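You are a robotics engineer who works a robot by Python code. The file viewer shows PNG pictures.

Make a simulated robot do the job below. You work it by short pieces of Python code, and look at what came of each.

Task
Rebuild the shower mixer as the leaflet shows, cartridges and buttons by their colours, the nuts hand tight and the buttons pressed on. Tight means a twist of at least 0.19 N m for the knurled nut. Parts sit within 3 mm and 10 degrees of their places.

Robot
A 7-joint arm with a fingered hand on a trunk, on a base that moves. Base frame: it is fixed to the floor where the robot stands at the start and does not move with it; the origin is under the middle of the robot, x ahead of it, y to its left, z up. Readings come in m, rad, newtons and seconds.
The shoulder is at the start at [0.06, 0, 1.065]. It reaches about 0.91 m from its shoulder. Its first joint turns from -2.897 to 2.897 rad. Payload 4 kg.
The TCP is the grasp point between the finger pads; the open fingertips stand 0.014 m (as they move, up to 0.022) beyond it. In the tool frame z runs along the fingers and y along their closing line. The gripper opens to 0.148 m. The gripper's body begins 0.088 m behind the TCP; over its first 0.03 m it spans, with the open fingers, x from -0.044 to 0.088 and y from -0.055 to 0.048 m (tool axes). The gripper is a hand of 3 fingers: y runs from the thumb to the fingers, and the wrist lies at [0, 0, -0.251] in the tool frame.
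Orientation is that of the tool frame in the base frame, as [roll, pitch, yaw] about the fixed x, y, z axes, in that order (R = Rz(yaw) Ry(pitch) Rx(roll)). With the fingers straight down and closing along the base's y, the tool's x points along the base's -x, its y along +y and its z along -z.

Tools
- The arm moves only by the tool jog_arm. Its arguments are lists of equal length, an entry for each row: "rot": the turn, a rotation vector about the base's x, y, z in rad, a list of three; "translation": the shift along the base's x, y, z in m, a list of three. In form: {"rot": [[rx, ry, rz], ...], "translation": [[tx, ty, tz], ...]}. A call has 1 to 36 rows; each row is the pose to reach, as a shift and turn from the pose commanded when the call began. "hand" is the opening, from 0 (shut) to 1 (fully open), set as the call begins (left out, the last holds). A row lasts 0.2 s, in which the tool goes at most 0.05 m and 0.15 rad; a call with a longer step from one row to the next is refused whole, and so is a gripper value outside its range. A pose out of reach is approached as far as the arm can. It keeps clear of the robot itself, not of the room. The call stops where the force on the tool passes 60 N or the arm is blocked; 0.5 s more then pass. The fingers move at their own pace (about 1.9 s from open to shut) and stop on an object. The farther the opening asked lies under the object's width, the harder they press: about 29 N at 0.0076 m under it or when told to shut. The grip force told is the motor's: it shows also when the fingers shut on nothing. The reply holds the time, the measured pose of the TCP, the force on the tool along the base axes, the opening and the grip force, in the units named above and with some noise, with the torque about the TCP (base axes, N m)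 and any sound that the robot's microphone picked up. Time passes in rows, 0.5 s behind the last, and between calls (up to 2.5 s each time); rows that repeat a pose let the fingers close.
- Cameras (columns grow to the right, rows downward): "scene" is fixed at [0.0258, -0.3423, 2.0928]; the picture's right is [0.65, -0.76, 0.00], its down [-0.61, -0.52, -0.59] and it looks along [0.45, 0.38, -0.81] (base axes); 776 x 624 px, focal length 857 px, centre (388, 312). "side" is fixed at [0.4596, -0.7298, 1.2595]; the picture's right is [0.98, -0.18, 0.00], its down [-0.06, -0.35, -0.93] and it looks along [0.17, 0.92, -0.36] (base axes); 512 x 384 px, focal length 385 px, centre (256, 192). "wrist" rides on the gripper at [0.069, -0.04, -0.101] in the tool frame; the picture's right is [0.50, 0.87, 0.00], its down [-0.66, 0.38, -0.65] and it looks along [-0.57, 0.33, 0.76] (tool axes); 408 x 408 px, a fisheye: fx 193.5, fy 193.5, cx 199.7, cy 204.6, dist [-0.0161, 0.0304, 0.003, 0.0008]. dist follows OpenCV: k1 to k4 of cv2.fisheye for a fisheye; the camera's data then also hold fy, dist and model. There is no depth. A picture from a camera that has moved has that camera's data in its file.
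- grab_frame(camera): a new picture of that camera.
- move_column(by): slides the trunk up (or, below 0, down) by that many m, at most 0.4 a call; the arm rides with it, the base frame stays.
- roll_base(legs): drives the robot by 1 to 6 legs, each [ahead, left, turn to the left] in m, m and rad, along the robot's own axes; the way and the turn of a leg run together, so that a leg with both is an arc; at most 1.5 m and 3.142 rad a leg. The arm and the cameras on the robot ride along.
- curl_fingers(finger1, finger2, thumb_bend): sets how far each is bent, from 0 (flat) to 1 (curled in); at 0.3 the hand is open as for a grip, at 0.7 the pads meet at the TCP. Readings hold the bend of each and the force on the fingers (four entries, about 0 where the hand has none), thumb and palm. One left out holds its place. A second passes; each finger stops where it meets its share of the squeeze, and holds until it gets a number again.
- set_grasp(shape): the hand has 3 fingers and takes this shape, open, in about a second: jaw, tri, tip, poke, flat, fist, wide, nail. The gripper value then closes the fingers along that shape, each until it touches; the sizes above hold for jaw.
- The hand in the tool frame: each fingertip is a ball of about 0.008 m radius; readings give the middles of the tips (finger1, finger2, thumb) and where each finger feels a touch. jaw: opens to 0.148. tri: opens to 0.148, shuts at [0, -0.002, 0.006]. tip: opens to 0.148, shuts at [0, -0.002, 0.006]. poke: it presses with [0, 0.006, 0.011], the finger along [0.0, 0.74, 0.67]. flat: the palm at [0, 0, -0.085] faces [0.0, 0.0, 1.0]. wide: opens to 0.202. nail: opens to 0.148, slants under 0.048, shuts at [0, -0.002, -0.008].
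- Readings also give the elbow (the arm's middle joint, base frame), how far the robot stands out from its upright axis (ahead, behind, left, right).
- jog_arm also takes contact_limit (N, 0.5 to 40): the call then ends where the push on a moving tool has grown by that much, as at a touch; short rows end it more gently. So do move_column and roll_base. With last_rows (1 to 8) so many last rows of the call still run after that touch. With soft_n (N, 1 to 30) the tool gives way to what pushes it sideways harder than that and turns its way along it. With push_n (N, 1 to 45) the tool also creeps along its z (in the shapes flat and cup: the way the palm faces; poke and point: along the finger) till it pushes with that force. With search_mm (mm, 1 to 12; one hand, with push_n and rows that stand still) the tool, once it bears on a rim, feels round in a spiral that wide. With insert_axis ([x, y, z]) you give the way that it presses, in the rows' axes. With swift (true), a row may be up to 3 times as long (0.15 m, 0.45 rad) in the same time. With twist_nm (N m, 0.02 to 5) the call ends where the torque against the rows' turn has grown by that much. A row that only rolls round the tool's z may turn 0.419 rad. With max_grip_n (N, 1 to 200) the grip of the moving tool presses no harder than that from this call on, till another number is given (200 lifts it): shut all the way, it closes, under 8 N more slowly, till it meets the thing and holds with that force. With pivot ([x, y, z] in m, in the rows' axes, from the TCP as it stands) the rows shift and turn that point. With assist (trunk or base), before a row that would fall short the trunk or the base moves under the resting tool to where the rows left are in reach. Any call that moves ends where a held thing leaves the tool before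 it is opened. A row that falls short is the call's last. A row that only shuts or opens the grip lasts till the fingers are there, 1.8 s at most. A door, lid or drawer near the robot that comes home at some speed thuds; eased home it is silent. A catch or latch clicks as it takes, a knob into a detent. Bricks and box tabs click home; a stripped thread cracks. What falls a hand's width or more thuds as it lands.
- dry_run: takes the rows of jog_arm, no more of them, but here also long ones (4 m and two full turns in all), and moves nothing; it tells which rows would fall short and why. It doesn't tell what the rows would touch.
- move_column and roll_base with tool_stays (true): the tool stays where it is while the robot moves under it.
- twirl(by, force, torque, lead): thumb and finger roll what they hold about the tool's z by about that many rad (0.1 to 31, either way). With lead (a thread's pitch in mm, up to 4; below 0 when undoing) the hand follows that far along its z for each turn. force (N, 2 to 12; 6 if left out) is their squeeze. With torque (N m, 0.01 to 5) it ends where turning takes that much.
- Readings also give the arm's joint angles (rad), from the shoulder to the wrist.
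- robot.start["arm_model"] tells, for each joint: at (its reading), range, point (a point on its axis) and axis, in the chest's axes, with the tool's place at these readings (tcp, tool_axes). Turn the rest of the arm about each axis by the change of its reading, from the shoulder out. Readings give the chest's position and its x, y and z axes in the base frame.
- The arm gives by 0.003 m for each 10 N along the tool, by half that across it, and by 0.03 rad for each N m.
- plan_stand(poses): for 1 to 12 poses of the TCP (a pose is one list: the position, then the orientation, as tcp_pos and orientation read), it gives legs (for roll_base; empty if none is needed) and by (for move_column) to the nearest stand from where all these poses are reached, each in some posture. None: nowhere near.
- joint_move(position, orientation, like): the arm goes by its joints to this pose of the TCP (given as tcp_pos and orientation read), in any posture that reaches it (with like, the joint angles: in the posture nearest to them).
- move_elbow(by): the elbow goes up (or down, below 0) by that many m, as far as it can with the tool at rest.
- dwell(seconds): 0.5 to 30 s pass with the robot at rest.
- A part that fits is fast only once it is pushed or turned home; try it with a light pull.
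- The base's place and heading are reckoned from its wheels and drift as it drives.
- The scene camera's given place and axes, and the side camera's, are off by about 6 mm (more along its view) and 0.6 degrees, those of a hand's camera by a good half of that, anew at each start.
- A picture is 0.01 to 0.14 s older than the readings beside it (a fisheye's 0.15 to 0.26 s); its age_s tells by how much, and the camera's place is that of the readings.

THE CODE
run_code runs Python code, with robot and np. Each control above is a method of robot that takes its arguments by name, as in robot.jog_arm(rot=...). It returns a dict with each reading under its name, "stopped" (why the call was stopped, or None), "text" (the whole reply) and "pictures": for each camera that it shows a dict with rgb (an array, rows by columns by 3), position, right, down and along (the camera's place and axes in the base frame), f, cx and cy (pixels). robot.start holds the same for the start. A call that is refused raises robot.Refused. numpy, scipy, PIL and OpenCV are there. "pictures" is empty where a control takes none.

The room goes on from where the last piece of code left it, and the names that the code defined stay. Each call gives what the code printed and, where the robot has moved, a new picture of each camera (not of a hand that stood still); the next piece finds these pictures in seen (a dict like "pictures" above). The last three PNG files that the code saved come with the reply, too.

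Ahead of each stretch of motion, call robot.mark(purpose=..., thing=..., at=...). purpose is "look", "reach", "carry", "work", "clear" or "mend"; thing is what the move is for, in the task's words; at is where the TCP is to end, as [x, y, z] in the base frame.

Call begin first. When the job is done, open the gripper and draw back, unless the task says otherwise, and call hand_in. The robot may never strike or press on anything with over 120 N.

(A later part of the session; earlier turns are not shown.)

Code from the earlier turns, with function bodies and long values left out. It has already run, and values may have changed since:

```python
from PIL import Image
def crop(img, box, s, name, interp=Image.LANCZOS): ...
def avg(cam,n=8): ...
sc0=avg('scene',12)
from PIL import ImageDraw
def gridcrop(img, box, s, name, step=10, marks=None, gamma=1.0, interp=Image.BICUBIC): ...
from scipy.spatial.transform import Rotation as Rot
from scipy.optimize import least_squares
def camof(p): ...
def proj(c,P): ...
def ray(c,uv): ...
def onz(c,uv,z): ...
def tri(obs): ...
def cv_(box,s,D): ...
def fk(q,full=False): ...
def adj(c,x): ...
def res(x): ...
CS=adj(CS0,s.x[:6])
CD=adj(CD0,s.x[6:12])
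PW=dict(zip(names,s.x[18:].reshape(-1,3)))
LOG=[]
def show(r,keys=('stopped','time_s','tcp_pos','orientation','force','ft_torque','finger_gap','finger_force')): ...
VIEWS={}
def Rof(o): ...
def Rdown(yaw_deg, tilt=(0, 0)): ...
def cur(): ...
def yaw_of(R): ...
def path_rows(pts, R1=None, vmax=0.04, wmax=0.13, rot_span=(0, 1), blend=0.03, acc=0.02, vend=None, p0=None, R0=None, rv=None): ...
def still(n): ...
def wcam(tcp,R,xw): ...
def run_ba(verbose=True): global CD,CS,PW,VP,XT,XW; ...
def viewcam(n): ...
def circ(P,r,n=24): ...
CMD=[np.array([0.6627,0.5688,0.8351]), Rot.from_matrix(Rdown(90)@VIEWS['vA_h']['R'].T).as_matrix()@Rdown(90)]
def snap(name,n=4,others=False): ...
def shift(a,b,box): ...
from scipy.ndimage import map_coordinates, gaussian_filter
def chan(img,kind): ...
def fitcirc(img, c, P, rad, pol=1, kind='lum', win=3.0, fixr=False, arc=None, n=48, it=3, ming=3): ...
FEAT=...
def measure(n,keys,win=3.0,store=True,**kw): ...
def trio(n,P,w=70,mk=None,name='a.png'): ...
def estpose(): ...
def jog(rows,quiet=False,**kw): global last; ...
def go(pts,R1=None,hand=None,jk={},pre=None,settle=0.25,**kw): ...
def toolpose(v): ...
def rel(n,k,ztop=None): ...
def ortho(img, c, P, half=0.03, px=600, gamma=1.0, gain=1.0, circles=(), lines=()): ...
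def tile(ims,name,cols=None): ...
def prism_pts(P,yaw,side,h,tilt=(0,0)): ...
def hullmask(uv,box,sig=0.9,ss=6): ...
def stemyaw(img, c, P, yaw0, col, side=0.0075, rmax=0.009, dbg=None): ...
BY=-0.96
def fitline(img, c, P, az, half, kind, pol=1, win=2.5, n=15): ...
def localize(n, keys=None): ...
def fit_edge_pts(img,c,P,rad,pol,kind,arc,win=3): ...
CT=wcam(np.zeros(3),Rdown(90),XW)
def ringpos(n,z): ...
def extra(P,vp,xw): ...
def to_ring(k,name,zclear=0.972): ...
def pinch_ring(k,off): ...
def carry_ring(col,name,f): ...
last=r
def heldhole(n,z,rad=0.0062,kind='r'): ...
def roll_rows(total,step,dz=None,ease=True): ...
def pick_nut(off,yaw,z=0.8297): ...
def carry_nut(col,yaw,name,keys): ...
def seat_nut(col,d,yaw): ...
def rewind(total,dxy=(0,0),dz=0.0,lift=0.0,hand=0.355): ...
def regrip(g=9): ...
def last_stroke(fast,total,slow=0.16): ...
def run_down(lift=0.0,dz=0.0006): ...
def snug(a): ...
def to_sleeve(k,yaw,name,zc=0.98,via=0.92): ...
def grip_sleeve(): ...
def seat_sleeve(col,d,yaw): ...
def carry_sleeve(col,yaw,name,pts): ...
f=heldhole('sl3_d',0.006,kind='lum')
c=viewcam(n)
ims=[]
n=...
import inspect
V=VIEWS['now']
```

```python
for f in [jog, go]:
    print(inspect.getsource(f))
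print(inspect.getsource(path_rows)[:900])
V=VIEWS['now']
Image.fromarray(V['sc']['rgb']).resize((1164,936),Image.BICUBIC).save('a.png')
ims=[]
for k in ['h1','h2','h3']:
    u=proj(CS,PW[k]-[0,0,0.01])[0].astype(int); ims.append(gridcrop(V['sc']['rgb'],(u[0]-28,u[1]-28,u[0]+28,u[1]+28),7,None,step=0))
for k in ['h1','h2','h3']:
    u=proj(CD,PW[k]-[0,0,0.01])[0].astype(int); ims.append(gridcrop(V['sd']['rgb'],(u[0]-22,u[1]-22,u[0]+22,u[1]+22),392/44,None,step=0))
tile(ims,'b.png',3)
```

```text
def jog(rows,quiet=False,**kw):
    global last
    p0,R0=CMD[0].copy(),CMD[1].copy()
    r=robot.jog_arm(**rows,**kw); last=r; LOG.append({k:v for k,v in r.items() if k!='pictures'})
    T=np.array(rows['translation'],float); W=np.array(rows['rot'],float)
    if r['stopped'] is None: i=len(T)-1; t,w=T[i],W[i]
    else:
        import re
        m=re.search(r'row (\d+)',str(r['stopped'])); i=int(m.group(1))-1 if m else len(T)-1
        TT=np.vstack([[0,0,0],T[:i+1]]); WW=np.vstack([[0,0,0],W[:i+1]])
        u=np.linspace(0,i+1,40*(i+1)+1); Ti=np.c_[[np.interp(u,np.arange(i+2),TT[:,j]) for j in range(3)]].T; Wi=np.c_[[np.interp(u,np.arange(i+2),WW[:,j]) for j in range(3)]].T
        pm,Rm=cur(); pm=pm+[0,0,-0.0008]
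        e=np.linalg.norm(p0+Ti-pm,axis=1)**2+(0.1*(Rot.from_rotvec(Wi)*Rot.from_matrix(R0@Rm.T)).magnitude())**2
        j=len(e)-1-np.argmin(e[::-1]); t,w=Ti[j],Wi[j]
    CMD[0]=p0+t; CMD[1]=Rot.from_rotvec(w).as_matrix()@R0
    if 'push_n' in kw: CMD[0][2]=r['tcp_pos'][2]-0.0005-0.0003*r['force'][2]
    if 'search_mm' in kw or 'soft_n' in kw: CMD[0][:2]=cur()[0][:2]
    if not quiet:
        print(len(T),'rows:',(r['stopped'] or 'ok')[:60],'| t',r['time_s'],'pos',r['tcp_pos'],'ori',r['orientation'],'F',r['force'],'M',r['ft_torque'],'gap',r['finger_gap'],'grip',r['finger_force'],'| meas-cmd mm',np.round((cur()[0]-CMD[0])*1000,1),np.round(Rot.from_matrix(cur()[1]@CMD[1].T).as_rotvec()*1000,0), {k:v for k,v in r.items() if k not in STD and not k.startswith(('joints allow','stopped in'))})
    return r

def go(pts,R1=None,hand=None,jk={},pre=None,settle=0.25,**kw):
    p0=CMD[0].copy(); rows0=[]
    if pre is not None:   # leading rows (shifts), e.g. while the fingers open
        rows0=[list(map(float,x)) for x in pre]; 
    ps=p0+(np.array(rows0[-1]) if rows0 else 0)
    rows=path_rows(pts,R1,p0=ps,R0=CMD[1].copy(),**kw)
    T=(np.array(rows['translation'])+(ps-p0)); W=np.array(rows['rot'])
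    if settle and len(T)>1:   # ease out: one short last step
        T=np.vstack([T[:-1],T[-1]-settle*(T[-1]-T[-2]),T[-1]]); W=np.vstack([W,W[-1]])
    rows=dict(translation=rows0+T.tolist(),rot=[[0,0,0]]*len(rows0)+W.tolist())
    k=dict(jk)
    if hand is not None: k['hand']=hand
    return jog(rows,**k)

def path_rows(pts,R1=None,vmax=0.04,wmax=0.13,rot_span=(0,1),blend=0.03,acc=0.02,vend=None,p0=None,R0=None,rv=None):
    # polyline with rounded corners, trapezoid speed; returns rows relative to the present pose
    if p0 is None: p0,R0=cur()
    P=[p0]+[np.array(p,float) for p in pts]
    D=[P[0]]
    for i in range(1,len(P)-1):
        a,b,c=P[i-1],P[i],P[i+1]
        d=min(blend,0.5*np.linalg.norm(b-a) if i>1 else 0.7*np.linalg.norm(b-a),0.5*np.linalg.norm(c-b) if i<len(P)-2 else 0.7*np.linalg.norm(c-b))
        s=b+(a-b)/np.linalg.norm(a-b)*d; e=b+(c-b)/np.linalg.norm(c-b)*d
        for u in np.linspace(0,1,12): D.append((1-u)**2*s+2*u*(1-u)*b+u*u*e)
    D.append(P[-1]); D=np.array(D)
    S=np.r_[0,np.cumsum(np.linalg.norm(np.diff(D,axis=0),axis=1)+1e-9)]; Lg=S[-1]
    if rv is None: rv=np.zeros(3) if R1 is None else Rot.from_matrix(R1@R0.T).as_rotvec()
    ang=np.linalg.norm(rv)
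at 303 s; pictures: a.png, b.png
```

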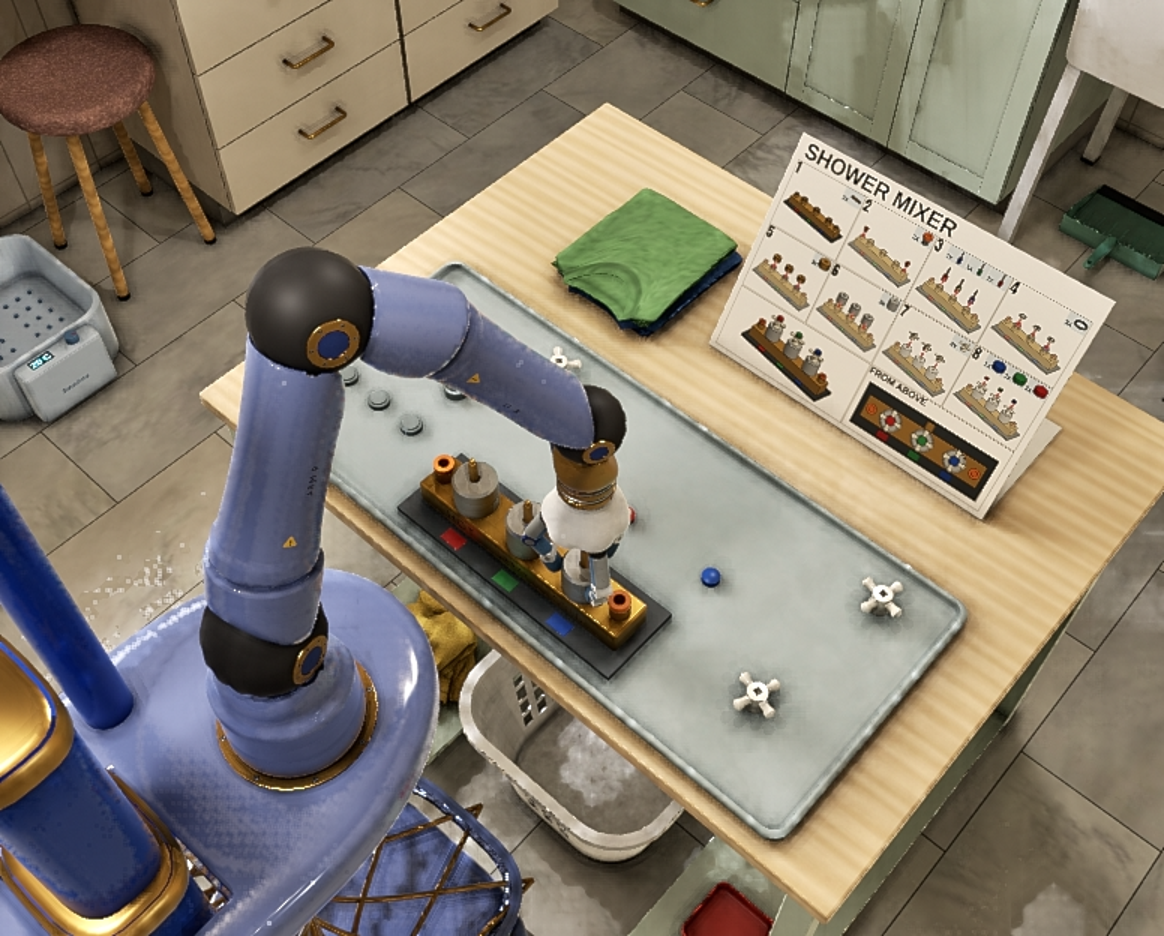

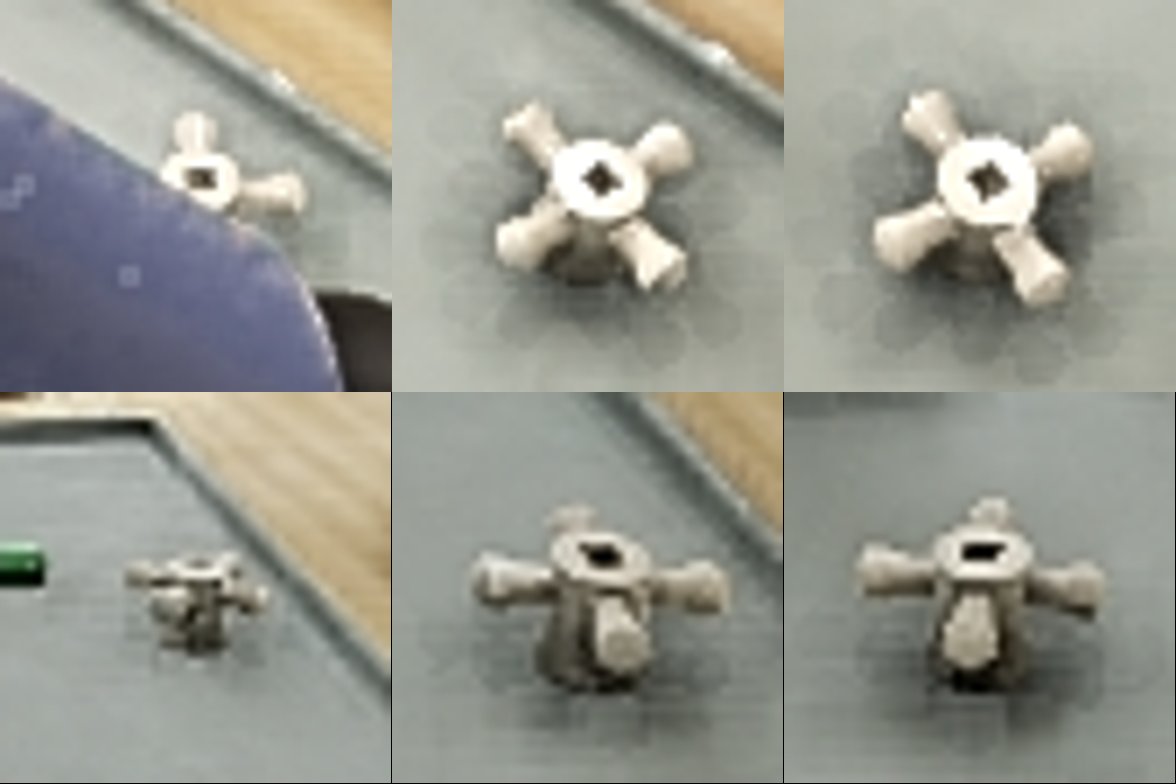

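```python
ims=[]
for n in ['now','vA_g','cB_g','nC_h','r1_g','nC_g']:
    V=VIEWS[n]
    tips=V['tips']; 
    P=np.array([Rdown(90)@t for t in tips])
    uv=proj(CT,P)
    ims.append(gridcrop(V['w']['rgb'],(100,90,300,290),2.6,None,step=0,marks=uv-0.5))
    print(n,V['gap'],tips.tolist())
tile(ims,'a.png',3)
seen_=set()
for L in LOG:
    if L.get('finger_force',0)>2:
        key=(round(L['finger_gap'],3),L['shape'])
        if key in seen_: continue
        seen_.add(key)
        print(L['time_s'],L['shape'],L['finger_gap'],L['finger_force'],L['bend'],L['finger forces'],L['fingertips'],L['touch'])
```

```text
now 0.0481 [[0.026, 0.0156, 0.0049], [-0.0271, 0.0154, 0.0061], [0.0005, -0.0311, 0.0049]]
vA_g 0.0205 [[0.0163, 0.0094, 0.006], [-0.0164, 0.0099, 0.0065], [-0.0007, -0.0192, 0.0065]]
cB_g 0.0213 [[0.0156, 0.0088, 0.005], [-0.0152, 0.0097, 0.0052], [-0.0001, -0.0166, 0.0054]]
nC_h 0.143 [[0.0693, 0.0404, 0.0064], [-0.0703, 0.0406, 0.0069], [0.0007, -0.0808, 0.0063]]
r1_g 0.0304 [[0.0194, 0.0096, -0.0087], [-0.0182, 0.0101, -0.0094], [0.0007, -0.0233, -0.009]]
nC_g 0.0397 [[0.0228, 0.013, 0.006], [-0.0243, 0.0128, 0.0064], [-0.0003, -0.0273, 0.0052]]
8.6 jaw 0.0205 10.2 [0.64, 0.64, 0.64] [3.8, 2.8, 0.0, 0.1, 3.9, 0.0] [[0.0163, 0.0094, 0.006], [-0.0164, 0.0099, 0.0065], [-0.0007, -0.0192, 0.0065]] [[0.0109, 0.0066, 0.0064], [-0.0097, 0.0065, 0.0061], [0.0008, -0.0133, 0.0067]]
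10.9 jaw 0.0199 10.9 [0.65, 0.65, 0.64] [11.9, 8.8, 0.0, 0.0, 11.4, 0.0] [[0.0155, 0.0096, 0.0066], [-0.0158, 0.0095, 0.0052], [-0.0004, -0.0176, 0.0066]] [[0.0107, 0.0061, 0.0056], [-0.0098, 0.0064, 0.0056], [0.0017, -0.0131, 0.0059]]
37.5 jaw 0.0218 16.1 [0.65, 0.66, 0.64] [17.5, 14.1, 0.1, 0.0, 15.3, 0.0] [[0.0153, 0.0082, 0.0051], [-0.0142, 0.0076, 0.0056], [-0.0001, -0.0166, 0.0054]] [[0.0119, 0.0055, 0.005], [-0.0099, 0.0063, 0.0047], [0.0003, -0.0124, 0.0049]]
56.1 jaw 0.0236 11.5 [0.65, 0.65, 0.63] [6.0, 7.0, 0.0, 0.0, 6.7, 0.1] [[0.015, 0.0091, 0.0051], [-0.015, 0.0081, 0.006], [-0.0001, -0.0184, 0.0052]] [[0.0102, 0.0059, 0.005], [-0.0112, 0.0046, 0.0066], [-0.0012, -0.013, 0.0053]]
58.9 jaw 0.0162 15.9 [0.7, 0.72, 0.66] [10.4, 7.5, 0.1, 0.0, 9.7, 0.1] [[0.0089, 0.0046, 0.0017], [-0.0066, 0.0029, 0.0021], [-0.0007, -0.0103, 0.0029]] [[0.0058, 0.0013, 0.0019], [-0.0013, 0.0008, 0.0033], [0.0026, -0.0065, 0.0028]]
61.9 jaw 0.0176 15.9 [0.7, 0.72, 0.66] [12.6, 6.7, 0.0, 0.0, 11.5, 0.0] [[0.0089, 0.0046, 0.0017], [-0.0053, 0.0032, 0.002], [-0.0007, -0.0103, 0.0029]] [[0.0059, 0.0005, 0.002], [-0.0014, 0.0009, 0.0028], [0.0035, -0.0072, 0.0031]]
Traceback (most recent call last):
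  File "code97", line 16, in <module>
    print(L['time_s'],L['shape'],L['finger_gap'],L['finger_force'],L['bend'],L['finger forces'],L['fingertips'],L['touch'])
                                                                                                                ~^^^^^^^^^
KeyError: 'touch'
at 303 s; pictures: a.png
```

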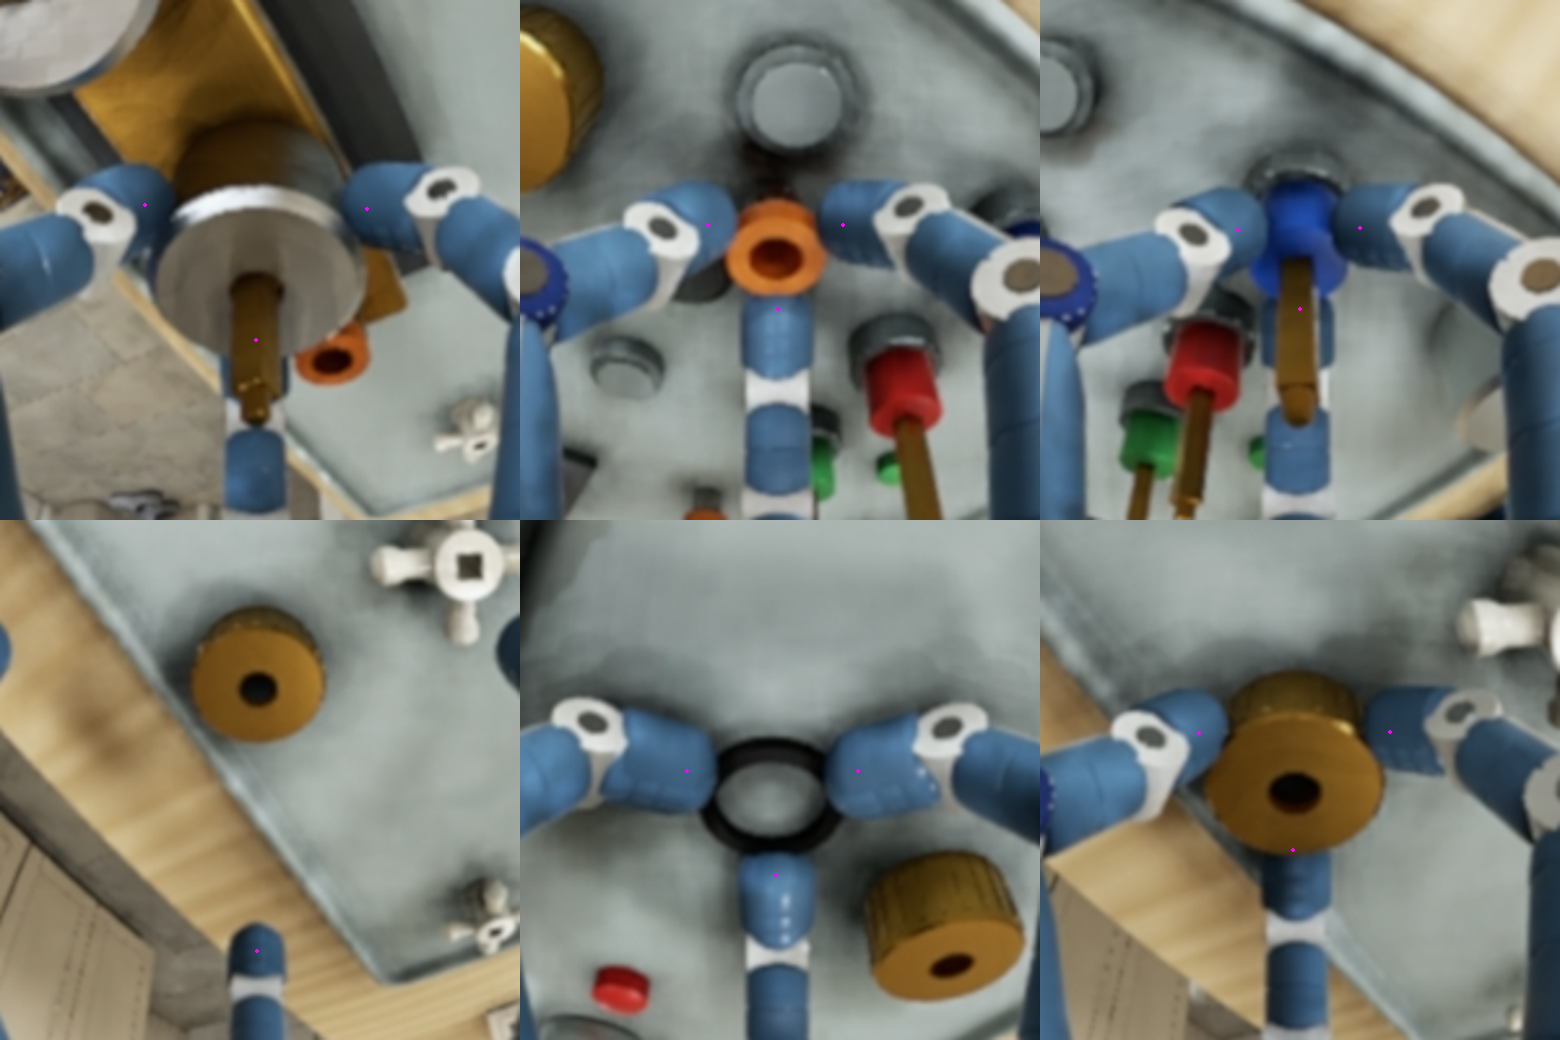

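```python
cands=[]
for n,V in VIEWS.items():
    try: c=viewcam(n)
    except Exception as e: continue
    for k in ['h1','h2','h3']:
        u=proj(c,PW[k])[0]; d=PW[k]-c['t']
        z=(c['R'].T@d)
        if 15<u[0]<393 and 15<u[1]<393 and np.linalg.norm(d)<0.26:
            cands.append((round(float(np.linalg.norm(d)),3),n,k,np.round(u),round(np.degrees(np.arccos(-d[2]/np.linalg.norm(d))))))
cands.sort(key=lambda x:x[0])
for c_ in cands[:24]: print(c_)
ims=[]
for d,n,k,u,a in cands[:12]:
    c=viewcam(n); im=ortho(VIEWS[n]['w']['f32'],c,PW[k]-[0,0,0.007],0.04,380,circles=(0.029,)); ImageDraw.Draw(im).text((5,5),n+' '+k,fill=(255,0,0)); ims.append(im)
tile(ims,'a.png',4)
```

```text
(0.113, 'nC_g', 'h3', array([314., 135.]), 37)
(0.114, 'nC_d', 'h3', array([315., 134.]), 37)
(0.144, 'n2_h', 'h1', array([313.,  43.]), 31)
(0.156, 'r3_g', 'h2', array([272., 275.]), 65)
(0.16, 'r3_d', 'h2', array([273., 264.]), 62)
(0.161, 'nC_h', 'h3', array([280., 108.]), 25)
(0.191, 'vB_d', 'h1', array([307., 242.]), 59)
(0.208, 'r1_h', 'h1', array([351., 135.]), 46)
(0.229, 'cG_d', 'h1', array([261., 267.]), 62)
(0.229, 'cG_g', 'h1', array([262., 269.]), 63)
(0.26, 'sl3_d', 'h2', array([276., 278.]), 66)
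at 303 s; pictures: a.png
```

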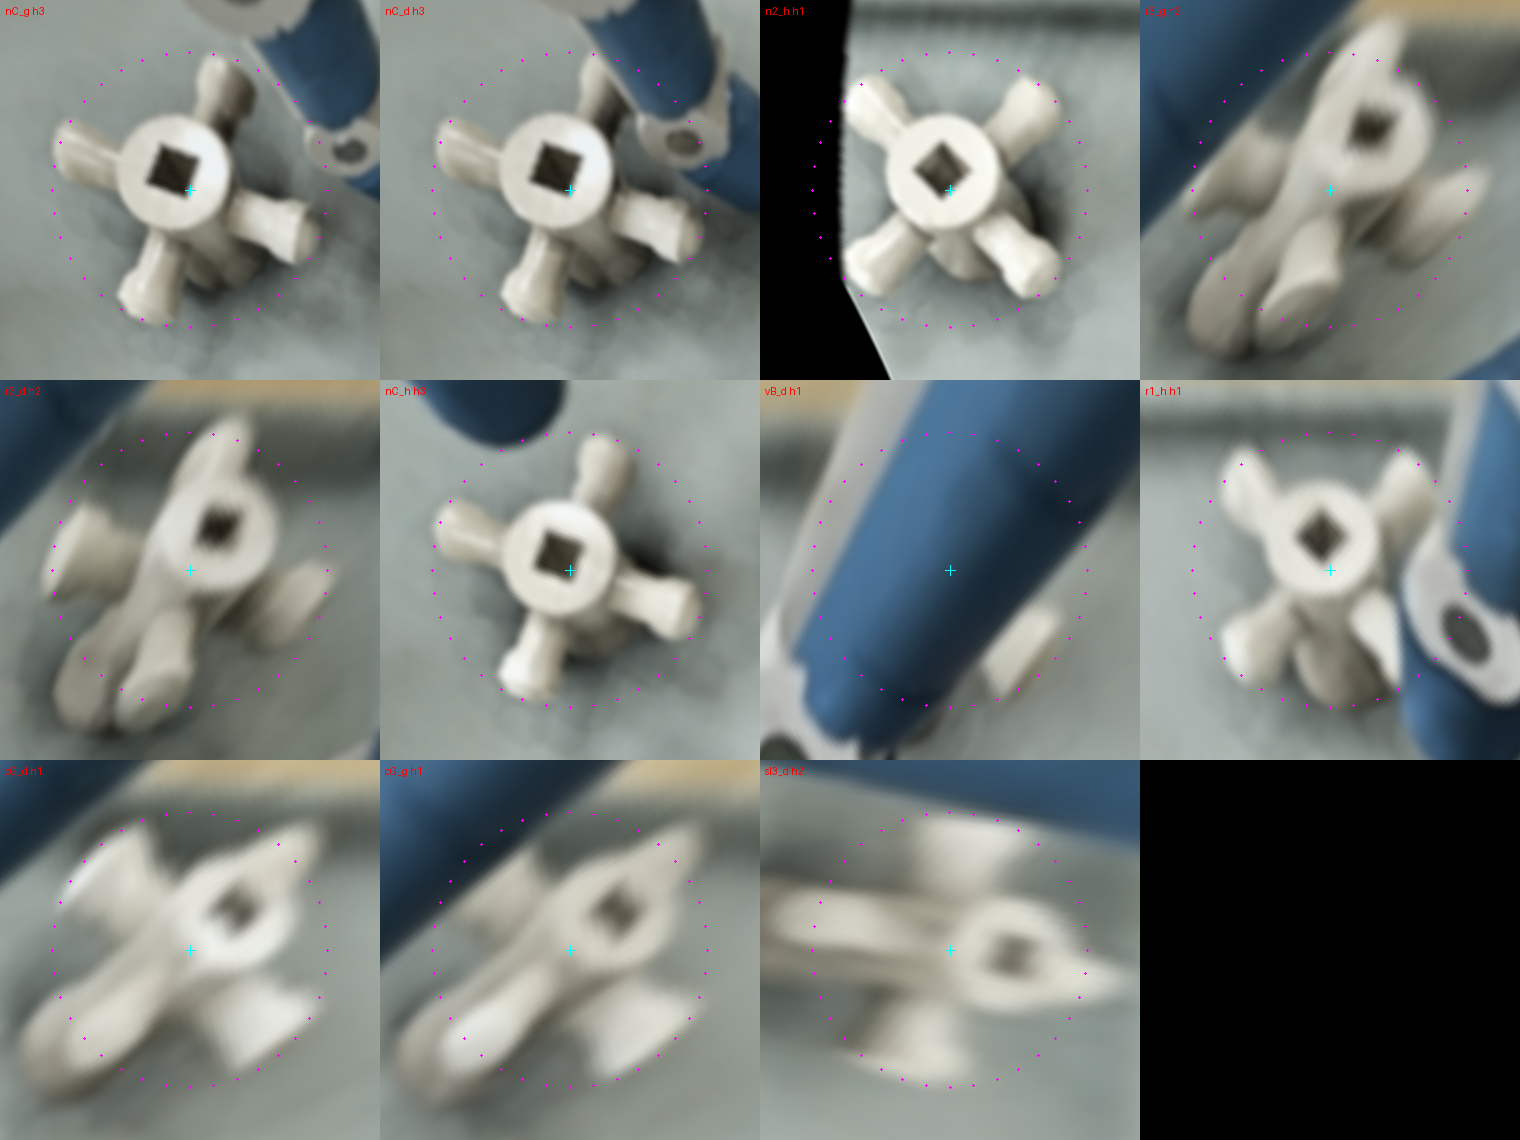

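```python
ims=[]
def drawsq(im,half,side,az,off=(0,0),col=(255,0,255)):
    d=ImageDraw.Draw(im); k=im.width/(2*half)
    for a in np.radians(az+45+90*np.arange(4)):
        x=off[0]+side/np.sqrt(2)*np.cos(a); y=off[1]+side/np.sqrt(2)*np.sin(a)
        X=im.width/2-y*k; Y=im.width/2-x*k; d.ellipse([X-2,Y-2,X+2,Y+2],fill=col)
for n,k in [('sR_on','hR'),('sG_on','hG'),('sB_on','hB'),('nR_t5','hR'),('nG_t4','hG'),('nB_t5','hB')]:
    c=viewcam(n); P=np.r_[PW[k][:2],0.926]
    im=ortho(VIEWS[n]['w']['f32'],c,P,0.012,400,gamma=0.6); drawsq(im,0.012,0.0075,BY); ImageDraw.Draw(im).text((5,5),n+' yaw %.0f'%yaw_of(VIEWS[n]['R']),fill=(255,0,0)); ims.append(im)
tile(ims,'a.png',3)
ims=[]
for n,k in [('sR_on','hR'),('sG_on','hG'),('sB_on','hB'),('nR_t5','hR'),('nG_t4','hG'),('nB_t5','hB')]:
    c=viewcam(n); P=np.r_[PW[k][:2],0.897]
    im=ortho(VIEWS[n]['w']['f32'],c,P,0.012,400,gamma=0.6); drawsq(im,0.012,0.0075,BY); ImageDraw.Draw(im).text((5,5),n+' yaw %.0f'%yaw_of(VIEWS[n]['R']),fill=(255,0,0)); ims.append(im)
tile(ims,'b.png',3)

def fitsq(img,c,P,az,side=0.0085,kind='lum',it=3):
    # level square hole, darker inside
    G=chan(img,kind); x=np.r_[P[:2],np.radians(az),side]
    ts=np.linspace(-0.3,0.3,7); s=np.arange(-1.8,1.8,0.05)/1000
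    for k in range(it):
        E=[];I=[]
        for i in range(4):
            a=x[2]+i*np.pi/2; nn=np.array([np.cos(a),np.sin(a),0]); d=np.array([-nn[1],nn[0],0])
            for t in ts:
                Q=np.r_[x[:2],P[2]]+nn*x[3]/2+d*t*x[3]
                def samp(o):
                    X=proj(c,Q+(s+o)[:,None]*nn)-0.5; return map_coordinates(G,[X[:,1],X[:,0]],order=3)
                g=samp(0.0004)-samp(-0.0004); E.append((Q+s[g.argmax()]*nn)[:2]); I.append(i)
        E=np.array(E); I=np.array(I)
        def res(y):
            a=y[2]+I*np.pi/2; return ((E[:,0]-y[0])*np.cos(a)+(E[:,1]-y[1])*np.sin(a)-y[3]/2)*1000
        so=least_squares(res,x,x_scale=[1e-3,1e-3,0.1,1e-3],loss='soft_l1',f_scale=0.1); x=so.x
    return dict(P=np.r_[x[:2],P[2]],az=np.degrees(x[2]),side=x[3],rms=np.std(so.fun))
for n,k,az in [('nC_g','h3',-17),('nC_d','h3',-17),('nC_h','h3',-17),('n2_h','h1',46),('r1_h','h1',46),('r3_g','h2',-12),('r3_d','h2',-12)]:
    c=viewcam(n); f=fitsq(VIEWS[n]['w']['f32'],c,PW[k],az); print(n,k,np.round(f['P'],4),round(f['az'],1),round(f['side']*1000,2),round(f['rms'],2))
```

```text
nC_g h3 [ 0.6254 -0.0744  0.836 ] -20.8 8.03 0.06
nC_d h3 [ 0.6258 -0.075   0.836 ] -20.1 8.12 0.06
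nC_h h3 [ 0.626  -0.0745  0.836 ] -19.4 8.0 0.07
n2_h h1 [0.8339 0.3969 0.8361] 44.5 8.22 0.07
r1_h h1 [0.8332 0.3975 0.8361] 44.9 7.78 0.09
r3_g h2 [ 0.8175 -0.108   0.836 ] -16.3 6.84 0.35
r3_d h2 [ 0.815  -0.1069  0.836 ] -15.0 6.83 0.22
at 303 s; pictures: a.png, b.png
```

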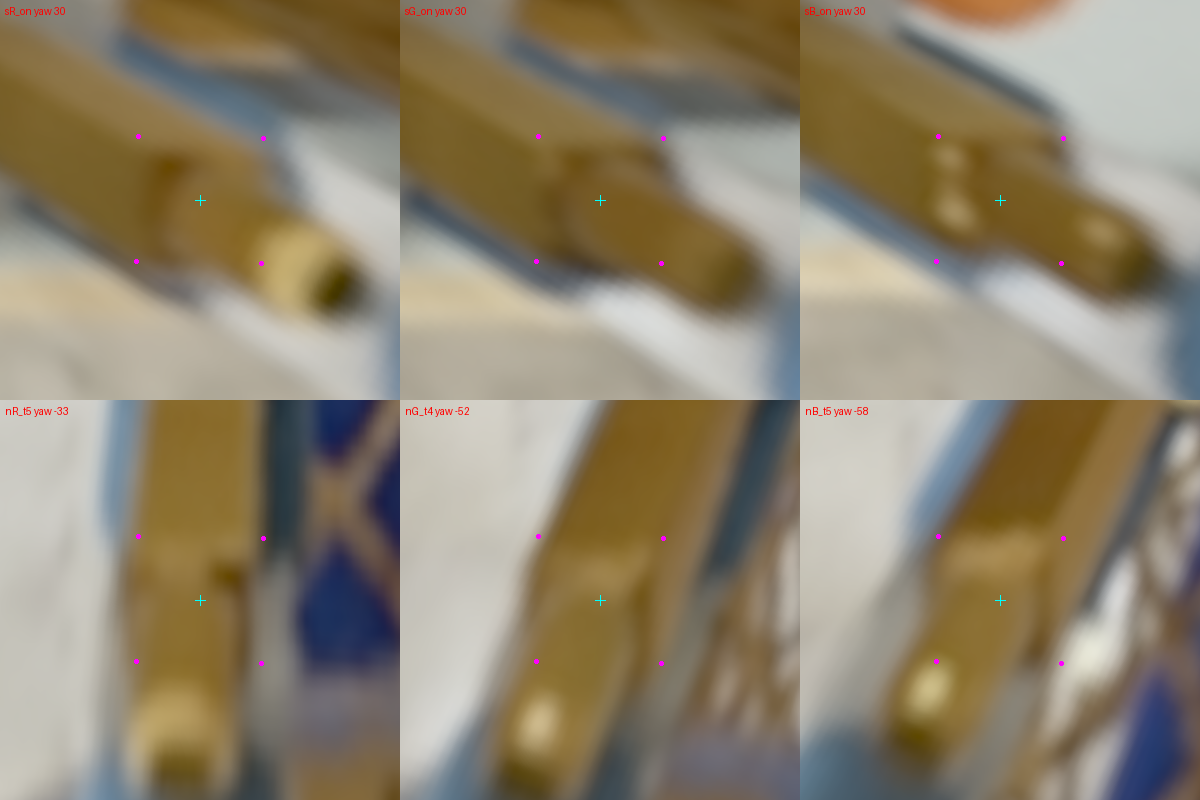

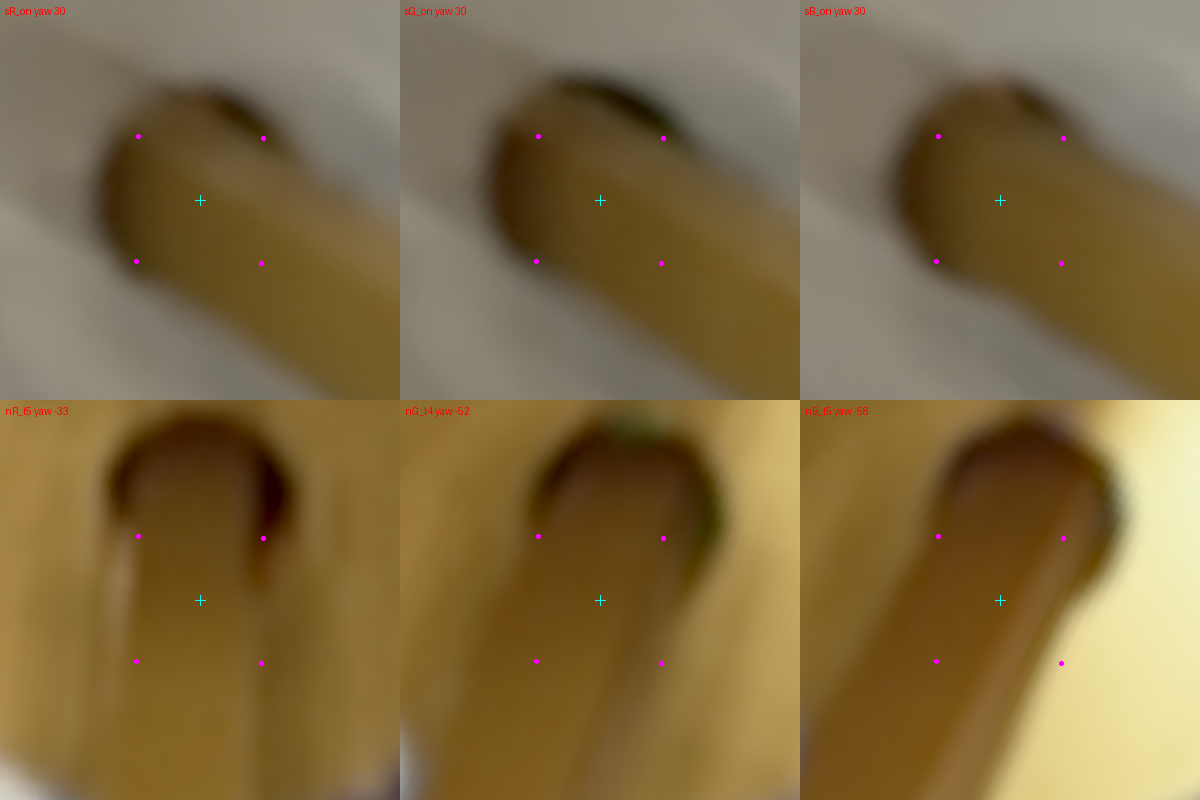

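```python
PW['h3']=np.array([0.6257,-0.0746,0.836]); PW['h1']=np.array([0.8335,0.3972,0.836]); PW['h2']=np.array([0.817,-0.108,0.836])
HAZ={'h3':-20.0,'h1':44.7,'h2':-14.0}
def U(az): return np.array([np.cos(np.radians(az)),np.sin(np.radians(az)),0.0])
def hgrasp(H,az,e=0.0103):
    yaw=az+15+0.4
    return np.r_[(H+e*U(az+45))[:2]+[0.0003,0.0003],0.8355],yaw
G,yaw=hgrasp(PW['h3'],HAZ['h3']); print(G,yaw)
p=CMD[0].copy()
robot.mark(purpose='reach',thing='cross handle',at=G.tolist())
r=go([np.r_[p[:2],0.978],np.r_[G[:2],0.895],G],Rdown(yaw),hand=0.432,pre=[[0,0,0.0005]],rot_span=(0.2,0.85),vend=0.012)
snap('h3_d',4,True)
c=viewcam('h3_d'); img=VIEWS['h3_d']['w']['f32']
f=fitsq(img,c,PW['h3'],HAZ['h3']); print(f)
print('in hand',fitsq(img,CT,np.r_[-0.0103*U(120)[:2],0.0005],75))
tile([ortho(img,c,PW['h3']-[0,0,0.006],0.05,600,circles=(0.0285,)),gridcrop(VIEWS['h3_d']['w']['rgb'],(100,90,300,290),3,None)],'a.png')
```

```text
[ 0.6353 -0.0699  0.8355] -4.6
13 rows: ok | t 307.3 pos [0.6347, -0.0703, 0.8359] ori [-3.137, -0.001, -0.084] F [0.0, 0.2, -1.2] M [0.02, 0.0, 0.01] gap 0.064 grip 0.0 | meas-cmd mm [-0.6 -0.4  0.4] [ 4. -1. -4.] {}
{'P': array([ 0.6274, -0.0731,  0.836 ]), 'az': np.float64(-18.915849236331205), 'side': np.float64(0.007902220724810954), 'rms': np.float64(0.0443735805841271)}
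in hand {'P': array([ 0.0045, -0.0087,  0.0005]), 'az': np.float64(75.63771859666056), 'side': np.float64(0.008029791864168426), 'rms': np.float64(0.05141989550646328)}
at 307 s; pictures: scene, wrist, side, a.png
```

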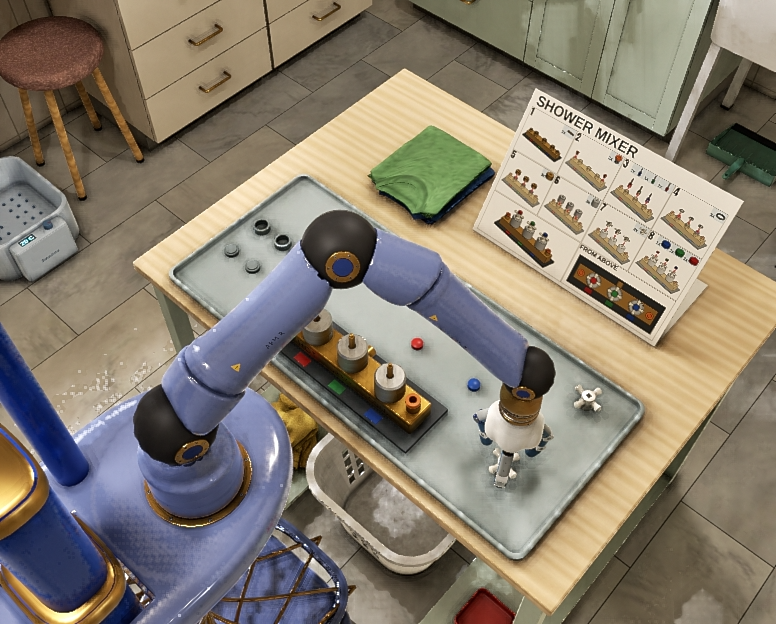

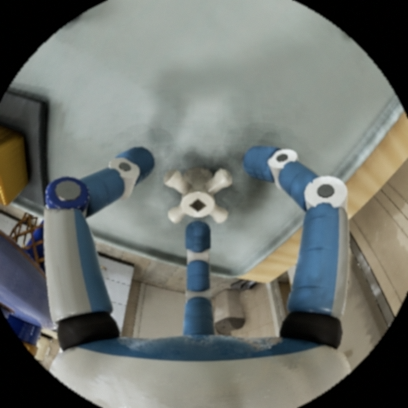

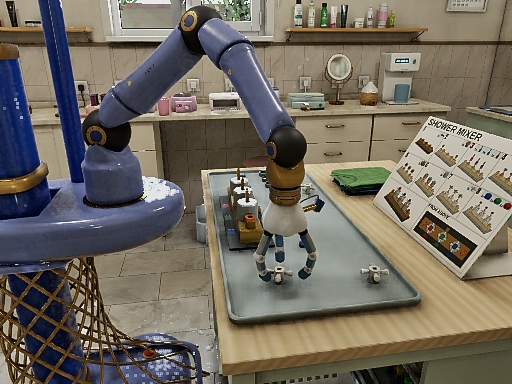

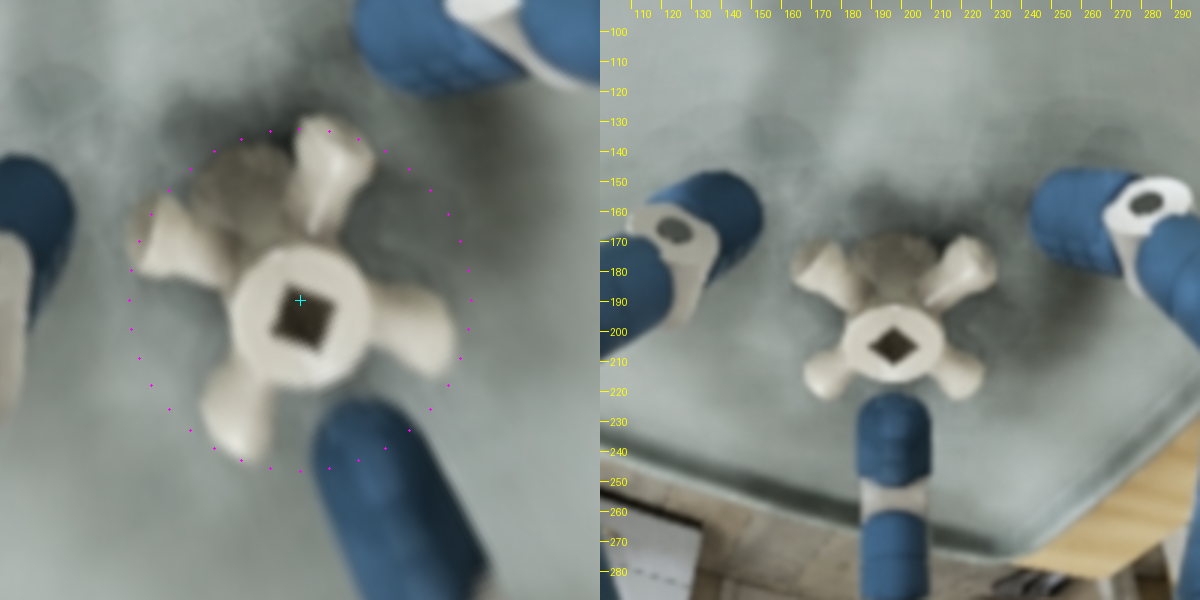

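```python
r=jog(still(2),hand=0,max_grip_n=8)
print(r['bend'],r['finger forces'],r['fingertips'],r.get('touch'))
snap('h3_g',4,True)
img=VIEWS['h3_g']['w']['f32']
f=fitsq(img,CT,np.r_[-0.0098*U(120)[:2],0.001],75); print('in hand',f)
tile([ortho(img,CT,f['P']-[0,0,0.006],0.05,600,circles=(0.0285,)),gridcrop(VIEWS['h3_g']['w']['rgb'],(130,120,270,260),600/140,None)],'a.png')
```

```text
2 rows: ok | t 309.1 pos [0.6346, -0.0703, 0.836] ori [-3.137, -0.001, -0.084] F [0.8, -0.2, -0.1] M [0.01, -0.02, 0.01] gap 0.0424 grip 8.3 | meas-cmd mm [-0.7 -0.4  0.5] [ 4. -1. -4.] {'mean force': [-0.05, 0.03, 0.28], 'touch': [[0.0208, 0.0116, 0.0067], [-0.0195, 0.0119, 0.0054], [-0.0011, -0.0223, 0.0079]]}
[0.59, 0.59, 0.59] [5.7, 6.7, 0.0, 0.0, 6.0, 0.0] [[0.0243, 0.0137, 0.0051], [-0.0255, 0.0149, 0.006], [0.0002, -0.0276, 0.0059]] [[0.0208, 0.0116, 0.0067], [-0.0195, 0.0119, 0.0054], [-0.0011, -0.0223, 0.0079]]
in hand {'P': array([ 0.0048, -0.0078,  0.001 ]), 'az': np.float64(75.3322547843672), 'side': np.float64(0.008158803962069623), 'rms': np.float64(0.06512577317918594)}
at 309 s; pictures: scene, wrist, side, a.png
```

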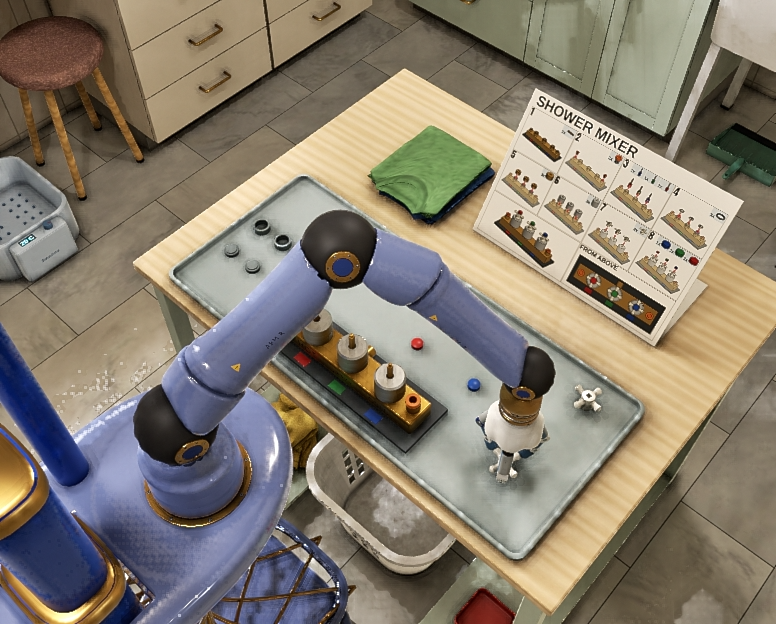

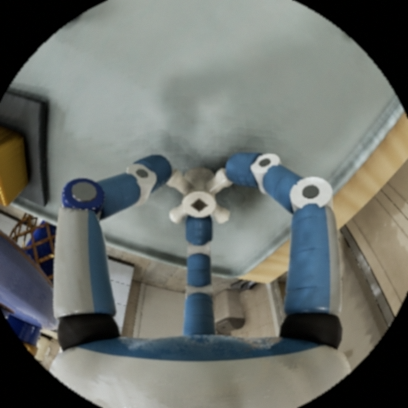

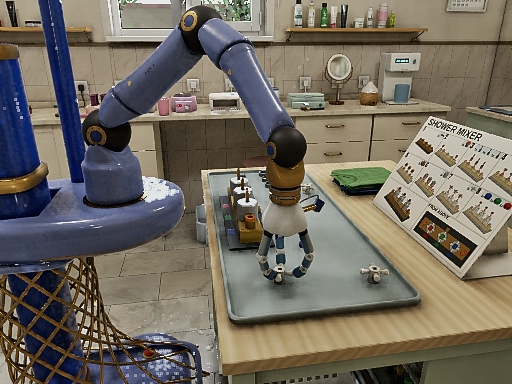

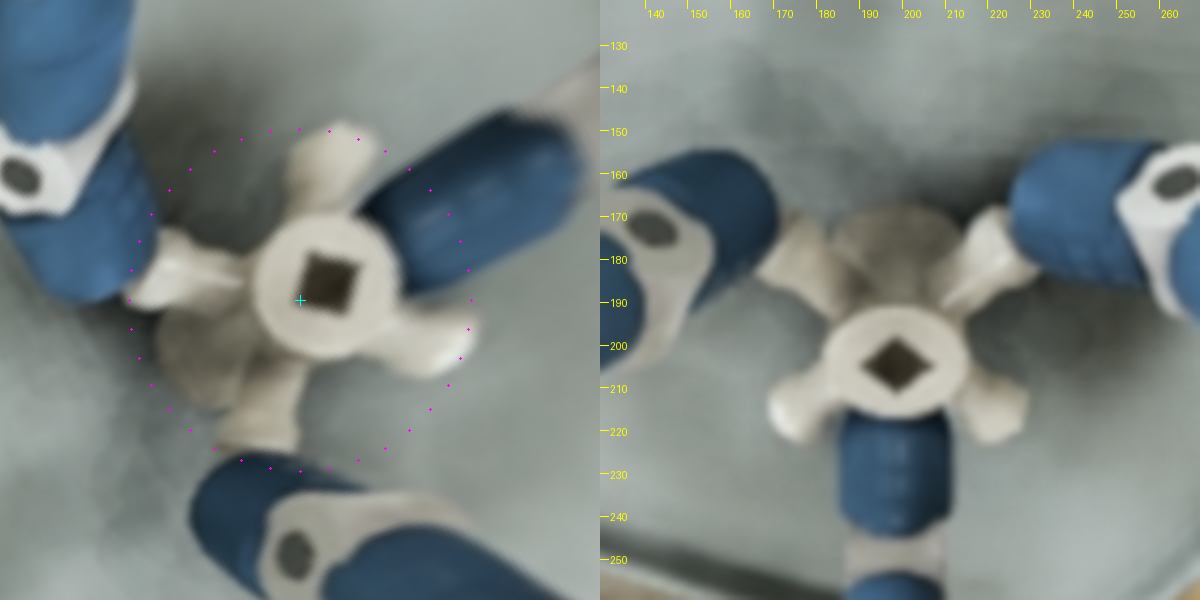

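```python
def rz(a): return Rot.from_euler('z',a,degrees=True).as_matrix()
def hplace(f,key,z):
    yaw=BY+(90-f['az']); off=rz(yaw-90)@np.r_[f['P'][:2],0]
    return np.r_[PW[key][:2]-off[:2]+[0.0004,0.0005],z],yaw+0.4
fh=f
T,yaw=hplace(fh,'hB',0.966); print(T,yaw)
p=CMD[0].copy()
robot.mark(purpose='carry',thing='cross handle',at=[T[0],T[1],0.925])
r=go([np.r_[p[:2],0.90],np.r_[T[:2]+[0.004,-0.03],0.985],T+[0,0,0.016],T],Rdown(yaw),pre=[[0,0,0.004]],rot_span=(0.15,0.8),vend=0.008,vmax=0.036)
print(r['bend'],r['finger forces'],r.get('touch'))
snap('hdB_hov',6,True)
img=VIEWS['hdB_hov']['w']['f32']
f=fitsq(img,CT,fh['P'],75); print('in hand',f)
print(FEAT)
c=viewcam('hdB_hov')
mk=np.vstack([proj(c,circ(PW[k],0.026)) for k in ['slB','slG','slR']])-0.5
trio('hdB_hov',np.r_[PW['hB'][:2],0.935],70,mk)
```

```text
[0.6029 0.1526 0.966 ] 14.107745215632805
13 rows: stopped in row 5: the held thing left the tool; the commande | t 310.5 pos [0.6327, -0.0516, 0.9035] ori [-3.14, -0.006, -0.031] F [-0.4, 0.8, -0.1] M [0.0, -0.01, -0.01] gap 0.0221 grip 0.1 | meas-cmd mm [0.1 0.1 0.2] [ 1. -6. -7.] {}
[0.64, 0.64, 0.64] [0.0, 0.1, 0.0, 0.0, 0.0, 0.0] None
in hand {'P': array([ 0.0043, -0.006 ,  0.001 ]), 'az': np.float64(66.04897981020495), 'side': np.float64(0.014826106879816515), 'rms': np.float64(1.02901665464159)}
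{'p': (0.0087, 1, 'r'), 'h': (0.013, 1, 'r'), 'n': (0.0062, 1, 'r'), 'v': (0.0066, 1, 'r'), 'r': (0.0168, 1, 'lum'), 's': (0.0062, 1, 'lum')}
at 311 s; pictures: scene, wrist, side, a.png
```

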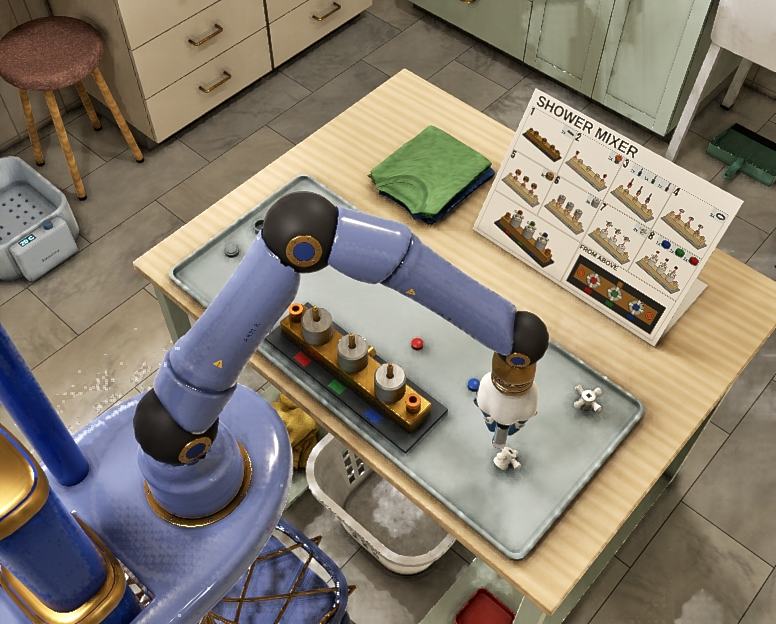

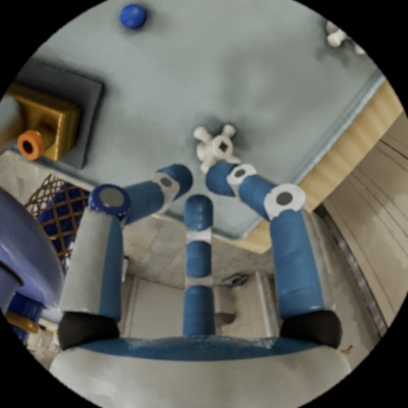

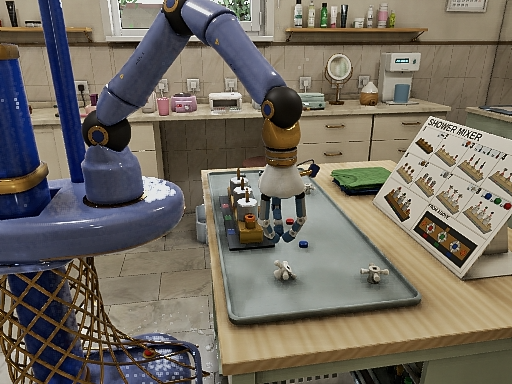

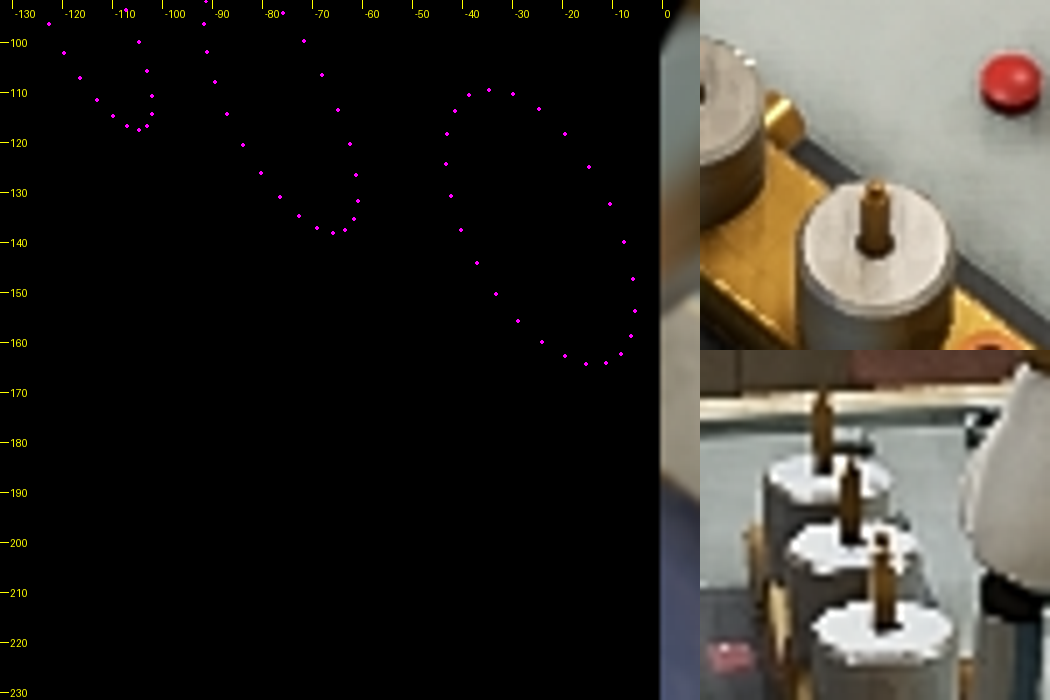

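```python
snap('drop',8,True)
V=VIEWS['drop']
print(last['text'])
a=gridcrop(V['w']['rgb'],(175,105,255,185),9,None)
b=gridcrop(V['sc']['rgb'],(482,434,532,484),9,None)
c_=gridcrop(V['sd']['rgb'],(265,251,305,291),11.25,None)
im=Image.new('RGB',(1170,900)); im.paste(a,(0,0)); im.paste(b,(720,0)); im.paste(c_,(720,450)); im.save('a.png')
```

```text
time_s: 310.5
tcp_pos: [0.6327, -0.0516, 0.9035]
orientation: [-3.14, -0.006, -0.031]
force: [-0.4, 0.8, -0.1]
ft_torque: [0.0, -0.01, -0.01]
finger_gap: 0.0221
finger_force: 0.1
shape: tip
bend: [0.64, 0.64, 0.64]
finger forces: [0.0, 0.1, 0.0, 0.0, 0.0, 0.0]
fingertips: [[0.017, 0.0093, 0.0061], [-0.0163, 0.0101, 0.0059], [-0.0002, -0.019, 0.0062]]
joint angles: [0.213, 0.6, -0.632, 1.768, 0.44, 0.911, 0.567]
elbow: [0.4736, 0.1753, 1.3256]
joints allow a turn about the tool's z of: [2.967, -4.712]
trunk travel left (down, up): [-0.5, 0.09]
robot x, y, heading: [0.2119, 0.2438, 0.001]
stands out: [0.518, 0.31, 0.329, 0.352]
chest position: [0.2107, 0.2447, 1.0648]
chest axes: [[1.0, -0.0007, -0.0002], [0.0007, 1.0, 0.0002], [0.0002, -0.0002, 1.0]]
stopped in row 5: the held thing left the tool; the commanded pose is now the measured one
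at 311 s; pictures: a.png
```

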